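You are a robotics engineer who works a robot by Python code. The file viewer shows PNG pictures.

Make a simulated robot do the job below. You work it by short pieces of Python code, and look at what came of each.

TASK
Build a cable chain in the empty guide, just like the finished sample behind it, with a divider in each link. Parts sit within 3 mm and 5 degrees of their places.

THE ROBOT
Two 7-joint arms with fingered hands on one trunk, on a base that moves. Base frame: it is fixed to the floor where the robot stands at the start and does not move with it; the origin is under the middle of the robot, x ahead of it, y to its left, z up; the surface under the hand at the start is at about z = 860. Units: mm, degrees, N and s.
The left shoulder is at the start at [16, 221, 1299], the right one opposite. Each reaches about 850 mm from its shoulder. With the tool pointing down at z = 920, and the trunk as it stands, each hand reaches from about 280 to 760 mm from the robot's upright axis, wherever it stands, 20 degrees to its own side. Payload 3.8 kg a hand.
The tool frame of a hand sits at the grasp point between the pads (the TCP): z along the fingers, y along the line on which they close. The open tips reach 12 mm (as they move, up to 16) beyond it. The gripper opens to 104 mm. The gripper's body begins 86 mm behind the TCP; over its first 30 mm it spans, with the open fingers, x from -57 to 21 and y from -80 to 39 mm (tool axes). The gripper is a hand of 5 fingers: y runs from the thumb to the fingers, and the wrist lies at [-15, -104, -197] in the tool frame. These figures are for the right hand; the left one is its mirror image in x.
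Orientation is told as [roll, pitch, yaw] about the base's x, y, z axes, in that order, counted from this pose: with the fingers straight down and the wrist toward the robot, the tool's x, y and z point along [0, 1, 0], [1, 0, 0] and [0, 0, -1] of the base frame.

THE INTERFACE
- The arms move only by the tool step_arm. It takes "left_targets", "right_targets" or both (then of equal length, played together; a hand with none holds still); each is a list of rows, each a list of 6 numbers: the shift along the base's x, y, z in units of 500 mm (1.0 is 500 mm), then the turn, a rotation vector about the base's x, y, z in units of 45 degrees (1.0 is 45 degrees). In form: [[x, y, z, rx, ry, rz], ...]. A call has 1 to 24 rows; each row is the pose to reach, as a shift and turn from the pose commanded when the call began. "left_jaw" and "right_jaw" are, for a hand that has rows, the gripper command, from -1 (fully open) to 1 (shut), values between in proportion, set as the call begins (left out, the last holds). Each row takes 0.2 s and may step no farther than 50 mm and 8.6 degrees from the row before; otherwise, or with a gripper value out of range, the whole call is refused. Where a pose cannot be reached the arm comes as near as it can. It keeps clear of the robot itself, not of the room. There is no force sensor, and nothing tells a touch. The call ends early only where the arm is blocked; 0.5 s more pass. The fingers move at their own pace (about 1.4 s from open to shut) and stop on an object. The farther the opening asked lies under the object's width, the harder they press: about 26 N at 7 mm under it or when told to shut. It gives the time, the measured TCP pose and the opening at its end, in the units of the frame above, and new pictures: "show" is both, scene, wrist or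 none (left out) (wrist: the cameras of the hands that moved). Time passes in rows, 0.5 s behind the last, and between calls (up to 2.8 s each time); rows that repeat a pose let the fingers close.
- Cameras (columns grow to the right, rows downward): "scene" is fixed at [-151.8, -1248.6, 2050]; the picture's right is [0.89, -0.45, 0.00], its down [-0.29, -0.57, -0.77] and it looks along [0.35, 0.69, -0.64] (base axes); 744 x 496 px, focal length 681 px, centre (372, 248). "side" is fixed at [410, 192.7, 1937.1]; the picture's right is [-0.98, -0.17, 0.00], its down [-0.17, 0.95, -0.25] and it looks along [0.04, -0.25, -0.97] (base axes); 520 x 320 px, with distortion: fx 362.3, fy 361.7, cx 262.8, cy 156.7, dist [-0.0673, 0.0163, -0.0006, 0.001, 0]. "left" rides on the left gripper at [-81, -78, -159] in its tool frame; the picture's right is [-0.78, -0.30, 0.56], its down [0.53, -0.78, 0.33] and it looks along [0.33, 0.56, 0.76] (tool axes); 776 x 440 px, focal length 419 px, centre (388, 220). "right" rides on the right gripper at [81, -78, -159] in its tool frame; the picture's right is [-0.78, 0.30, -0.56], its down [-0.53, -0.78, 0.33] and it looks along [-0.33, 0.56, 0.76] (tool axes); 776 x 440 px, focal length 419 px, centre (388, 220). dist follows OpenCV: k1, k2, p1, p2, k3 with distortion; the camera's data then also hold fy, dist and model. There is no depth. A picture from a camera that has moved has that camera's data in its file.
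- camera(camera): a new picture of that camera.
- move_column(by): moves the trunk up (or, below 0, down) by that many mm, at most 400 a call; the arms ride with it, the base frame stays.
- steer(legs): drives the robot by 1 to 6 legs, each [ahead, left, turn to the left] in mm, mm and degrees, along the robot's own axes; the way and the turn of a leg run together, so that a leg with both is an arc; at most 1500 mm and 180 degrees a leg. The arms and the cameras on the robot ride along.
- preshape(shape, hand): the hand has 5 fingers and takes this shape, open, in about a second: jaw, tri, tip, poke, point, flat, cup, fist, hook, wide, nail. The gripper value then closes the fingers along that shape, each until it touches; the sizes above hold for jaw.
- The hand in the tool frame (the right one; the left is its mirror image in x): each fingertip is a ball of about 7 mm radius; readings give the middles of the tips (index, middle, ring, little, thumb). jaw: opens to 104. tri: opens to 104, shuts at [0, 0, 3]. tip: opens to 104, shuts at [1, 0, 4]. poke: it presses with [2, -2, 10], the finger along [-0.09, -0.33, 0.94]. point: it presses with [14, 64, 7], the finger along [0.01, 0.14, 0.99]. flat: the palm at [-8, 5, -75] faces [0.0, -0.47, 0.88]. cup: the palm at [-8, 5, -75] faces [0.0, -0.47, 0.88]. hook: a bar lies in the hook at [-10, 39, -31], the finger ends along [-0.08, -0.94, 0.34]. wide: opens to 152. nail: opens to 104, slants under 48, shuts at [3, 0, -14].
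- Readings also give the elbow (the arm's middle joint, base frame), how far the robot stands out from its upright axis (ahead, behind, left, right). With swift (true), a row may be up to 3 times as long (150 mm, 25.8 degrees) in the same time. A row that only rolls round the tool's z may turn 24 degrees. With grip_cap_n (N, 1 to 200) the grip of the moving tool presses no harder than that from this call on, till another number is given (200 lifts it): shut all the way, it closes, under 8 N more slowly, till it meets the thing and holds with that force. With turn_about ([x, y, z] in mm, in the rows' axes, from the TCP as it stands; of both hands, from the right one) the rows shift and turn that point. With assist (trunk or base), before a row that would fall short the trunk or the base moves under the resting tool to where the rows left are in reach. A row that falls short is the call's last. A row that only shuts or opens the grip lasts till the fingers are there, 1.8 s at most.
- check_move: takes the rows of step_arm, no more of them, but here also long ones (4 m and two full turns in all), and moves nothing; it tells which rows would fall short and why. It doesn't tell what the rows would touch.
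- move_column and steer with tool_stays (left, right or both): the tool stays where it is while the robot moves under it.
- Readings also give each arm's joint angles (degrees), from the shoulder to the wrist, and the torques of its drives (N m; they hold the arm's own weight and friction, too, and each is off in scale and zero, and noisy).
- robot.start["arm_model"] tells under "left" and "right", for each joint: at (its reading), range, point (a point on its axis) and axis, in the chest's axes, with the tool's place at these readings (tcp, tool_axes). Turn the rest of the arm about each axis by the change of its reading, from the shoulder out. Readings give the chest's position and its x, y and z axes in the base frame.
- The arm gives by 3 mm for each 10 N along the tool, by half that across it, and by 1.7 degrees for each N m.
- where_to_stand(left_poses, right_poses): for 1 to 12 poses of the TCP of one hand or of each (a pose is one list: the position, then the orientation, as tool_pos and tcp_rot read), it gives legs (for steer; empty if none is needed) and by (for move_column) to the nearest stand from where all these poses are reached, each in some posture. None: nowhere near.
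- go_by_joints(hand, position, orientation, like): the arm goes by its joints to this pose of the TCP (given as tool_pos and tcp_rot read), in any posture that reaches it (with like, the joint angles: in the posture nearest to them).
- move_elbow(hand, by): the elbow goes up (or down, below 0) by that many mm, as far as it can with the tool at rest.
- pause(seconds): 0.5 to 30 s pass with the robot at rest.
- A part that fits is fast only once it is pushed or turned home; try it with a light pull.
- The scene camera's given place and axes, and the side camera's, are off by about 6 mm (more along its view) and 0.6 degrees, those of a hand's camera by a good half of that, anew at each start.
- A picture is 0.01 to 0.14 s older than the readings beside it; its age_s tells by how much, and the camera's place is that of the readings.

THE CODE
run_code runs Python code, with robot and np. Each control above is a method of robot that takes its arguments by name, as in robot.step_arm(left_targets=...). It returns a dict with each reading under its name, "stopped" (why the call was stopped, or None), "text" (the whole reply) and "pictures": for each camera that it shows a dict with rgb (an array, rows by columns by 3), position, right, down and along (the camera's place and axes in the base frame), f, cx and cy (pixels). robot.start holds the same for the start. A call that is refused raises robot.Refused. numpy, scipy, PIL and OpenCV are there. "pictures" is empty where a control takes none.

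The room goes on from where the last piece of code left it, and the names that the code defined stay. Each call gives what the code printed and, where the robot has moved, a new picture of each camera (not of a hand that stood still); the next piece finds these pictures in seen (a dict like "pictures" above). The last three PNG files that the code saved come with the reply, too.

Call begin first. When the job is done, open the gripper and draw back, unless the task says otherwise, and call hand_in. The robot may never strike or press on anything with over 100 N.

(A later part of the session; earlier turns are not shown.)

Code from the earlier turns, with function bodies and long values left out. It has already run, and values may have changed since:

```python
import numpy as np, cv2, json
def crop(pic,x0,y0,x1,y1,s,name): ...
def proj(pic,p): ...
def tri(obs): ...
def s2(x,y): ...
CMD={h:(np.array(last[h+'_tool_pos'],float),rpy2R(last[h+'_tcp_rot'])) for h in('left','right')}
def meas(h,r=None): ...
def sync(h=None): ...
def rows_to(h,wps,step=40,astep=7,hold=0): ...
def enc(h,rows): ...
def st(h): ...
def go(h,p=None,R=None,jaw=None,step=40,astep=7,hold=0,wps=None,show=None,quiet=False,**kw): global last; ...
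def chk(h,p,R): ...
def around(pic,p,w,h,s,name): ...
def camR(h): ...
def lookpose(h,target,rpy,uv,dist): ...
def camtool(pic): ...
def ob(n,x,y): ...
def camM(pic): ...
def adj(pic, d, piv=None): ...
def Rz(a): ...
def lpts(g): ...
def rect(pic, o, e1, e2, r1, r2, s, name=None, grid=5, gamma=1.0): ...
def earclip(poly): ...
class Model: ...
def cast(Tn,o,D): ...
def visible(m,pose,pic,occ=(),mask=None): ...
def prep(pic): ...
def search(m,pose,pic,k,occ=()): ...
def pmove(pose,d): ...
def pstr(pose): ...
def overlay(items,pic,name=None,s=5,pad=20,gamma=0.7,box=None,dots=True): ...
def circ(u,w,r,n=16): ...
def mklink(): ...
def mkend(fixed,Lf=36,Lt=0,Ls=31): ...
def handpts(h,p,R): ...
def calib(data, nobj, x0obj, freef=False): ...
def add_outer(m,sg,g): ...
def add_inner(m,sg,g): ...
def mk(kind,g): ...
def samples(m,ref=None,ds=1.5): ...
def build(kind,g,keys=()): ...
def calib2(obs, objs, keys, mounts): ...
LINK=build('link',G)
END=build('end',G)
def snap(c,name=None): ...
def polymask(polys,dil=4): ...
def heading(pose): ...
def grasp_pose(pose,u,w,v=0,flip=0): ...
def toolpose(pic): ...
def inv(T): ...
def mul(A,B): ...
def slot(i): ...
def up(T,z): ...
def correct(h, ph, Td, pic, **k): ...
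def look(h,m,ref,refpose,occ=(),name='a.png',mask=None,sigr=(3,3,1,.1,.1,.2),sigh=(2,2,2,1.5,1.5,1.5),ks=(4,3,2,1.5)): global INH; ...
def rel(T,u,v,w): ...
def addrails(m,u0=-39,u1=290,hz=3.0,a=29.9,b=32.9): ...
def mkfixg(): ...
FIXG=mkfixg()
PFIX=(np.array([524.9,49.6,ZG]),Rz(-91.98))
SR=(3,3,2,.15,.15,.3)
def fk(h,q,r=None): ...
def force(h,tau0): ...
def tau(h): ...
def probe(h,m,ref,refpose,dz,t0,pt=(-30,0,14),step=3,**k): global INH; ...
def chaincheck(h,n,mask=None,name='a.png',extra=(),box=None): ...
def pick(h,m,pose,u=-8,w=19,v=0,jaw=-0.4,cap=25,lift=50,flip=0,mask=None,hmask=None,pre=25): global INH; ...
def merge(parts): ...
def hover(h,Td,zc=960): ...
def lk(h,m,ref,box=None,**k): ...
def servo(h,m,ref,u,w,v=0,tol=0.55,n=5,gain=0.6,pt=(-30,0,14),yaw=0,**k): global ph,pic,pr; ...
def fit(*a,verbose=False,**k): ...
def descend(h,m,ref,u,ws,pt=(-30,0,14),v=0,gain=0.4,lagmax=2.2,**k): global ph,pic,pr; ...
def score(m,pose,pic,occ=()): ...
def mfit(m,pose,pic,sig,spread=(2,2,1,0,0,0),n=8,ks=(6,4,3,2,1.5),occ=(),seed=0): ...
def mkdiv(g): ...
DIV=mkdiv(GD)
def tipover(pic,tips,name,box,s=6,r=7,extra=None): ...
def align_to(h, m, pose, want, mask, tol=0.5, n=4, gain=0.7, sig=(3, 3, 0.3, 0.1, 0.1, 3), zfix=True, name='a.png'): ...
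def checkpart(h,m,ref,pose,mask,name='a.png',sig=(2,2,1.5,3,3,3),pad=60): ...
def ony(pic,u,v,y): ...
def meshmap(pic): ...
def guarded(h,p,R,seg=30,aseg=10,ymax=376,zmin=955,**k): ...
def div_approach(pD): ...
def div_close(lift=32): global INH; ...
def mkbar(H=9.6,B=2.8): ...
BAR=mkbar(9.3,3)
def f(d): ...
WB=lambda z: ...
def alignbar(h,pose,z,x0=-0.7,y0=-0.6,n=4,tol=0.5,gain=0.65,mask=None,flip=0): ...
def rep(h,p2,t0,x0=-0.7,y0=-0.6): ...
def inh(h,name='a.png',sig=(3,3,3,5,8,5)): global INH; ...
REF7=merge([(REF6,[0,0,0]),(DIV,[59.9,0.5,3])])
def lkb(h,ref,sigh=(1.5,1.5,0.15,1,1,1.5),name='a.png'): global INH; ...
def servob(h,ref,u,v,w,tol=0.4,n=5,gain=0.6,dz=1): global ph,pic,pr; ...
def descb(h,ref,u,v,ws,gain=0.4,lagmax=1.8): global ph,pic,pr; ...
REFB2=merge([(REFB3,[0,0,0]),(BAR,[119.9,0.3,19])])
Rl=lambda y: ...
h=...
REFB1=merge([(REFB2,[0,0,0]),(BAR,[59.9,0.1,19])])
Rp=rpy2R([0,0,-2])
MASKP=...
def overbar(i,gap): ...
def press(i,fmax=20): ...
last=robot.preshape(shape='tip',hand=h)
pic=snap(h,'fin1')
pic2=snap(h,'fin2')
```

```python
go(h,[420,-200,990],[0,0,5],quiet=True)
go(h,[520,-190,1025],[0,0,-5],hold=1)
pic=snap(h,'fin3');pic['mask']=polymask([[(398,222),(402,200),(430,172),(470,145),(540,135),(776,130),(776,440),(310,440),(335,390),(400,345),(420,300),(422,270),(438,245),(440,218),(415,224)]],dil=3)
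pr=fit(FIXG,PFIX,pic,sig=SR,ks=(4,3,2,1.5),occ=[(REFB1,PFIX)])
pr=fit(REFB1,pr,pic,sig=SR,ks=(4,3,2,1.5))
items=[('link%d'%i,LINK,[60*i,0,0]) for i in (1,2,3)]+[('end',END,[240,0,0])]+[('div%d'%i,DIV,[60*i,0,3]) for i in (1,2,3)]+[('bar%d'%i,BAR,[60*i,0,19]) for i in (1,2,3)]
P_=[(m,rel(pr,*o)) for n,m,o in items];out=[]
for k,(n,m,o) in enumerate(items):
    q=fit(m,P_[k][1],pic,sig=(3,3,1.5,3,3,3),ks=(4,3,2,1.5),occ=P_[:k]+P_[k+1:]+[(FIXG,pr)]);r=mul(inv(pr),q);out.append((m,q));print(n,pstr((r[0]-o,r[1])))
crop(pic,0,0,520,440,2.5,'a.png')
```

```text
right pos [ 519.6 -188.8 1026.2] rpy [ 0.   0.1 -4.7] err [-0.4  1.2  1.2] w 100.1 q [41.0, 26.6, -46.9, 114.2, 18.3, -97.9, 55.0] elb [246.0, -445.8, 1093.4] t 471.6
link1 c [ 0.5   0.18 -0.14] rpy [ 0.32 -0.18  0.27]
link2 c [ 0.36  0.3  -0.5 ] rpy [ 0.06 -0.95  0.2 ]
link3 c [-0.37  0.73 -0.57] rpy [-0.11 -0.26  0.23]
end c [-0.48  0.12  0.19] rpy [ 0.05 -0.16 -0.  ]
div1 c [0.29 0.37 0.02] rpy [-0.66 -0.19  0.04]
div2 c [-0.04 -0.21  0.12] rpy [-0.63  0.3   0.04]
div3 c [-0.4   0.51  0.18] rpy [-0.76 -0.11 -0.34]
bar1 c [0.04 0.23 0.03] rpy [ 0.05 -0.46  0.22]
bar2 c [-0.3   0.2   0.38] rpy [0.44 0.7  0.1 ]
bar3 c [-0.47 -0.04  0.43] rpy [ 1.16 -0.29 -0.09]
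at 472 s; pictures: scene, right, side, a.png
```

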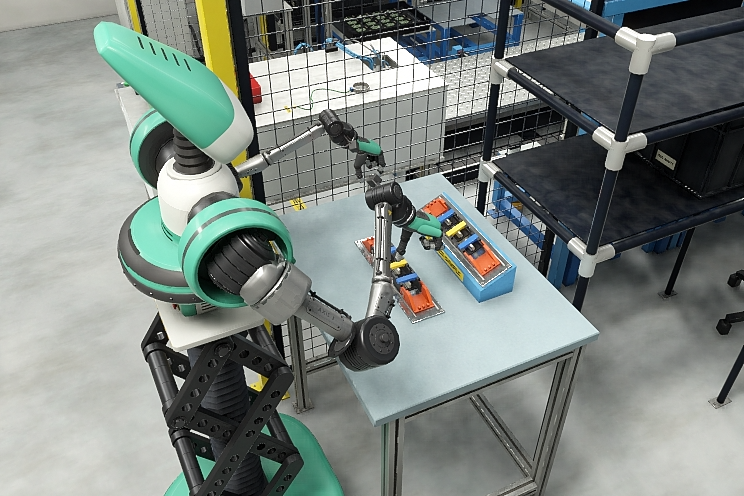

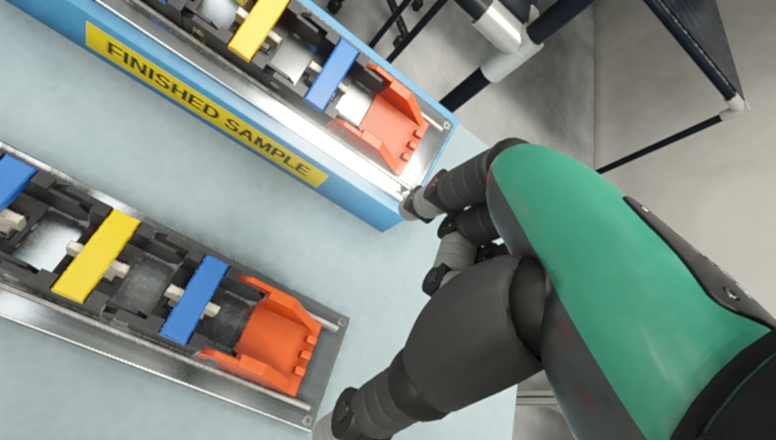

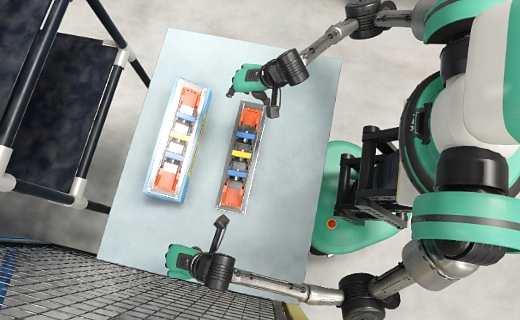

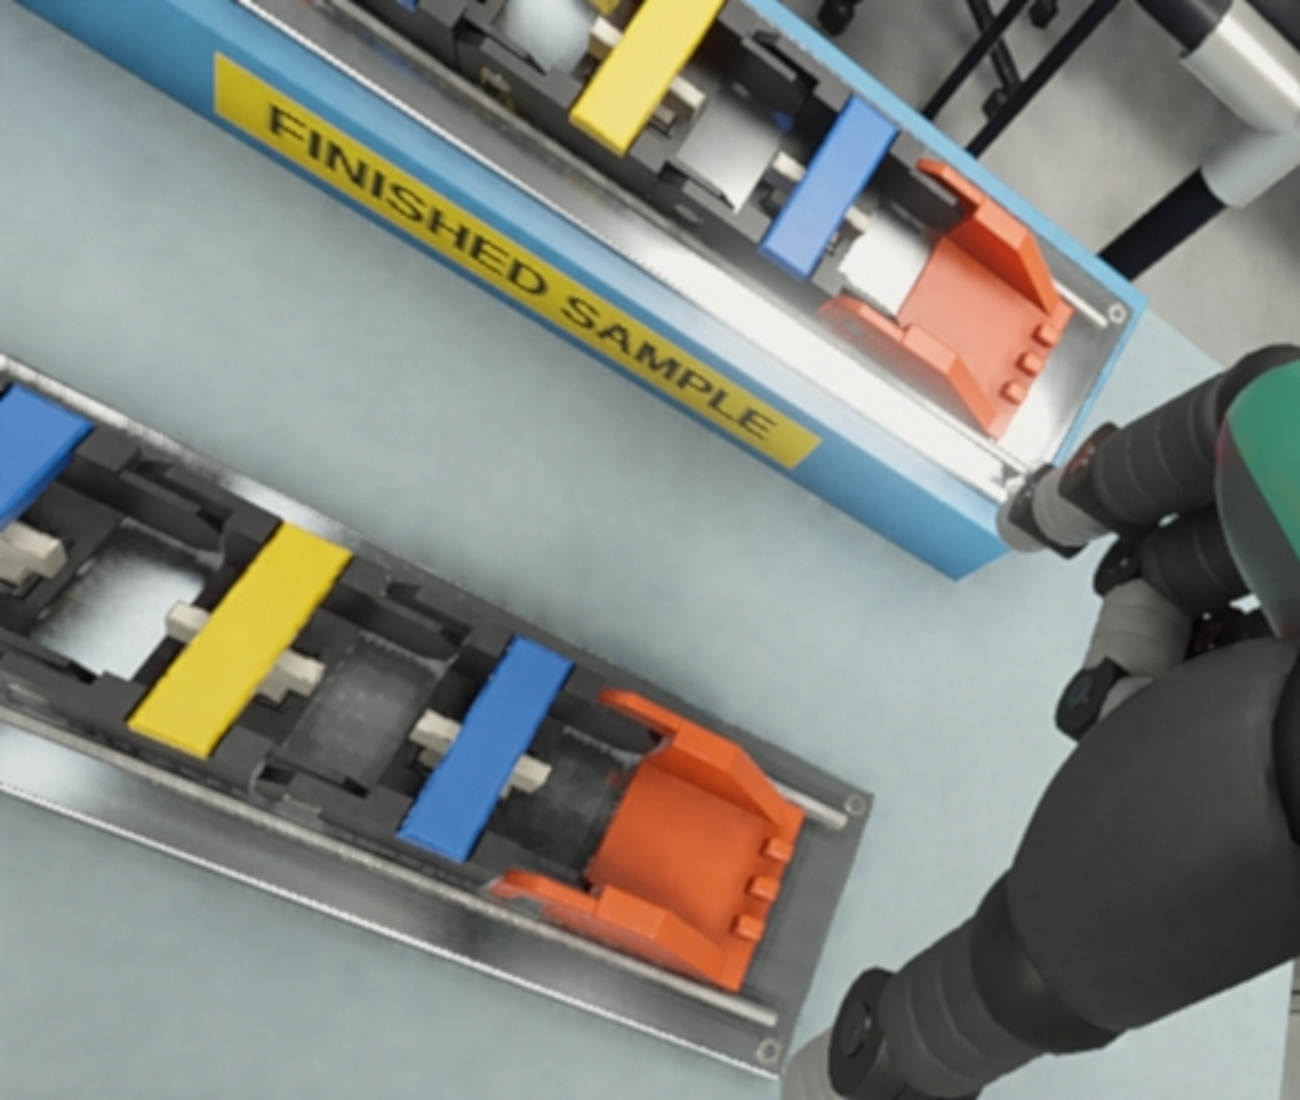

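```python
go('right',[420,-380,1030],[0,0,0])
go('left',jaw=-1,hold=4,quiet=True)
guarded('left',[540,225,1015],[0,0,0],seg=30)
last=robot.pause(seconds=2)
ps=snap('side');crop(ps,120,55,300,235,6,'a.png')
pc=snap('scene');crop(pc,330,175,540,335,5,'b.png')
```

```text
right pos [ 421.9 -380.8 1029.9] rpy [0.2 0.  0. ] err [ 1.9 -0.8 -0.1] w 100.1 q [-6.7, 86.9, -4.7, 139.4, 46.8, -61.9, 59.4] elb [84.3, -628.0, 1265.7] t 473.7
[580. 232. 982.] elbow [164.1, 269.7, 1070.5] ymax 340
[560. 228. 998.] elbow [152.2, 275.9, 1064.6] ymax 348
[ 540.  225. 1015.] elbow [141.4, 277.5, 1064.9] ymax 351
left pos [ 538.5  222.8 1017.2] rpy [ 0.3 -0.1 -0.2] err [-1.5 -2.2  2.2] w 101.7 q [14.6, 35.7, 2.4, 110.4, 33.3, -84.3, 9.8] elb [141.4, 277.5, 1064.9] t 478.1
at 480 s; pictures: scene, right, left, side, a.png, b.png
```

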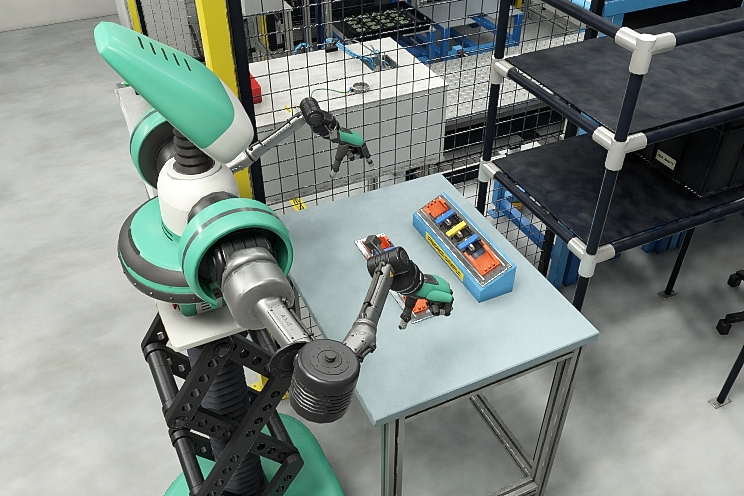

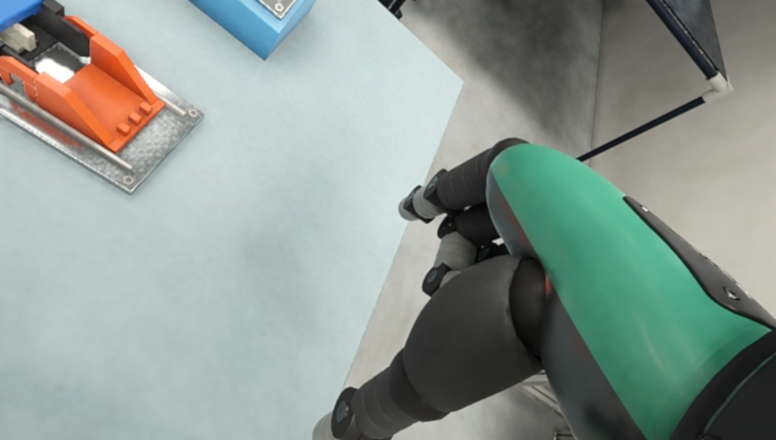

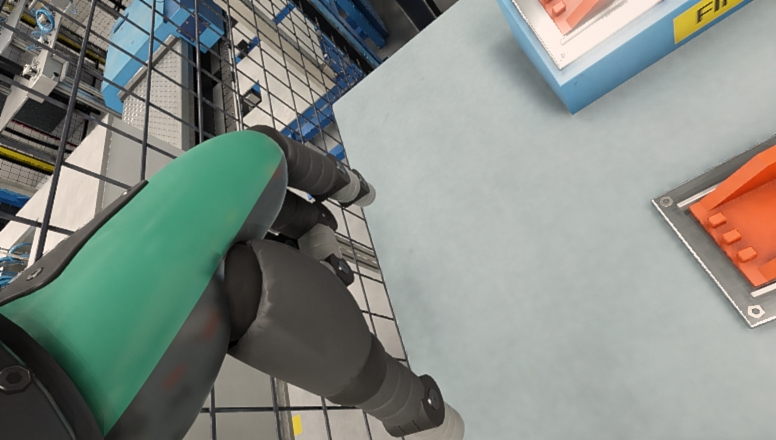

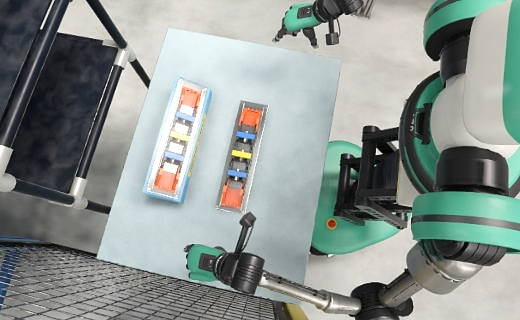

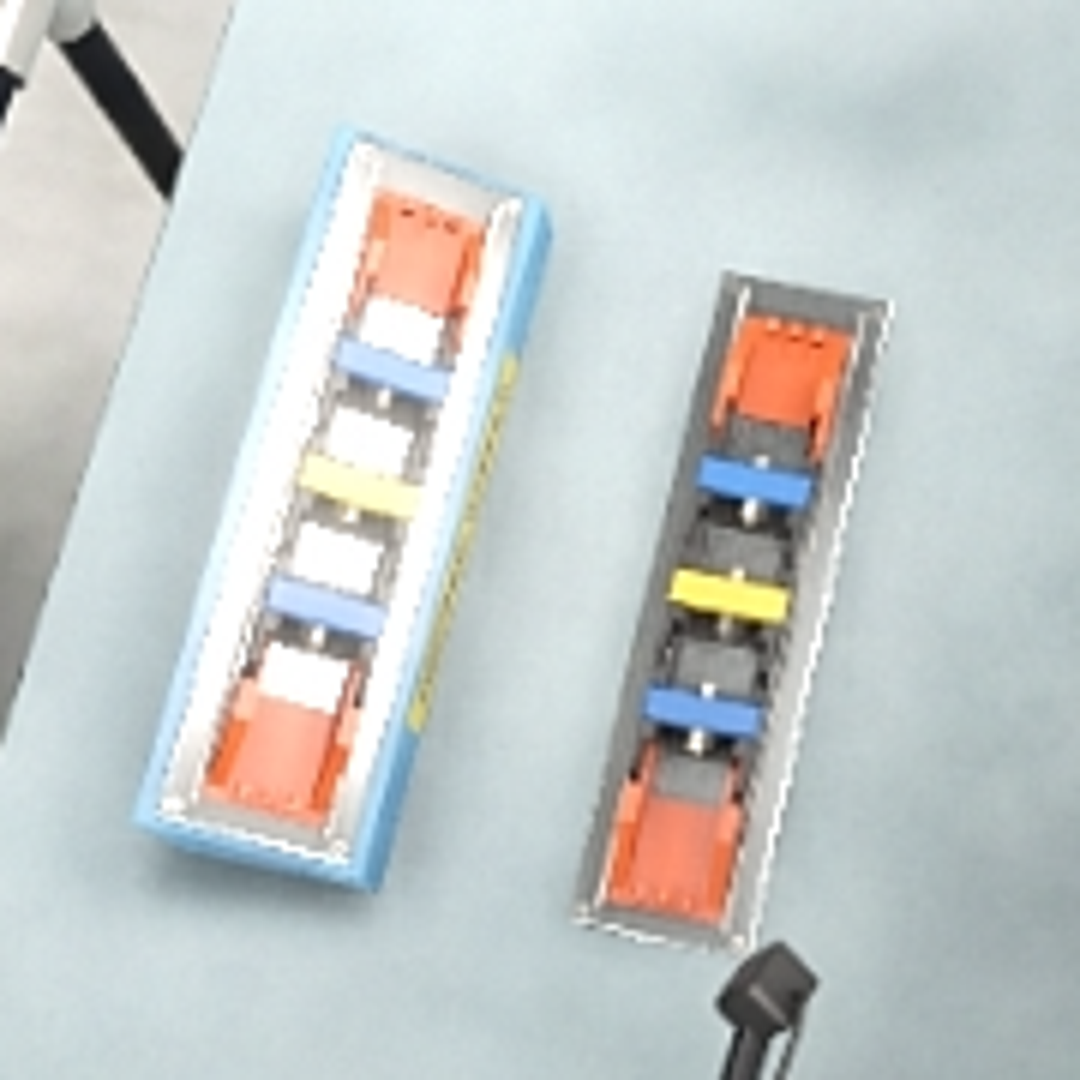

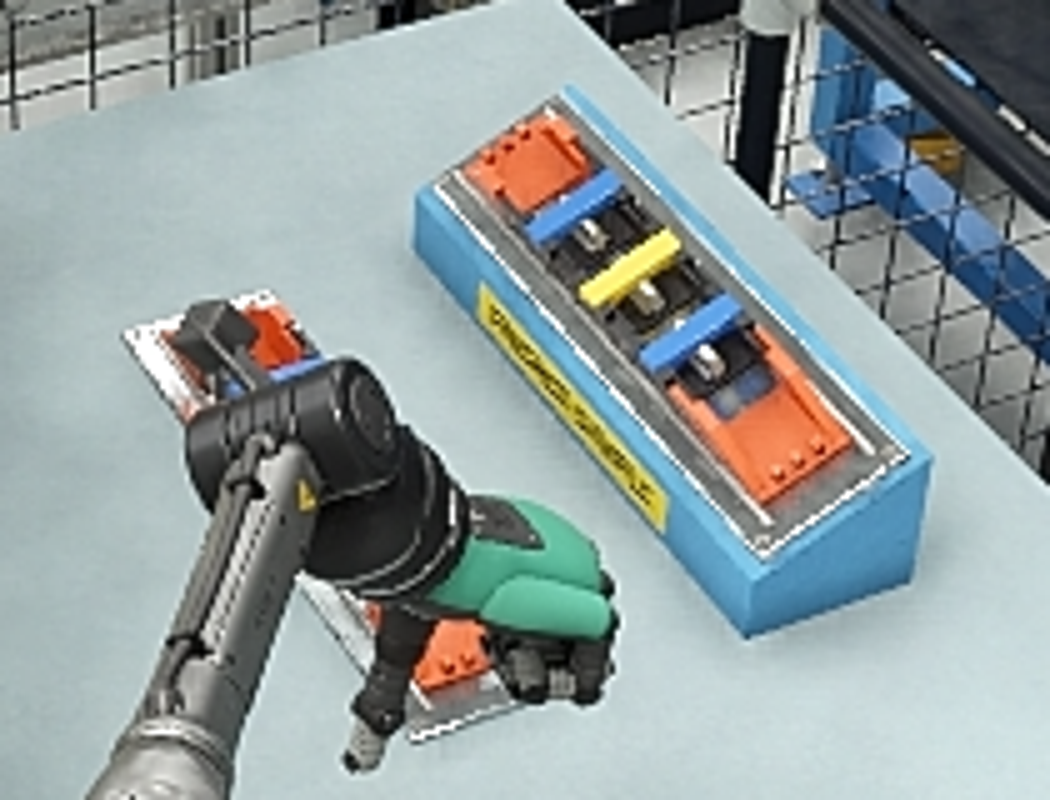

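Request:
hand_in()

```text
Handed in.
```

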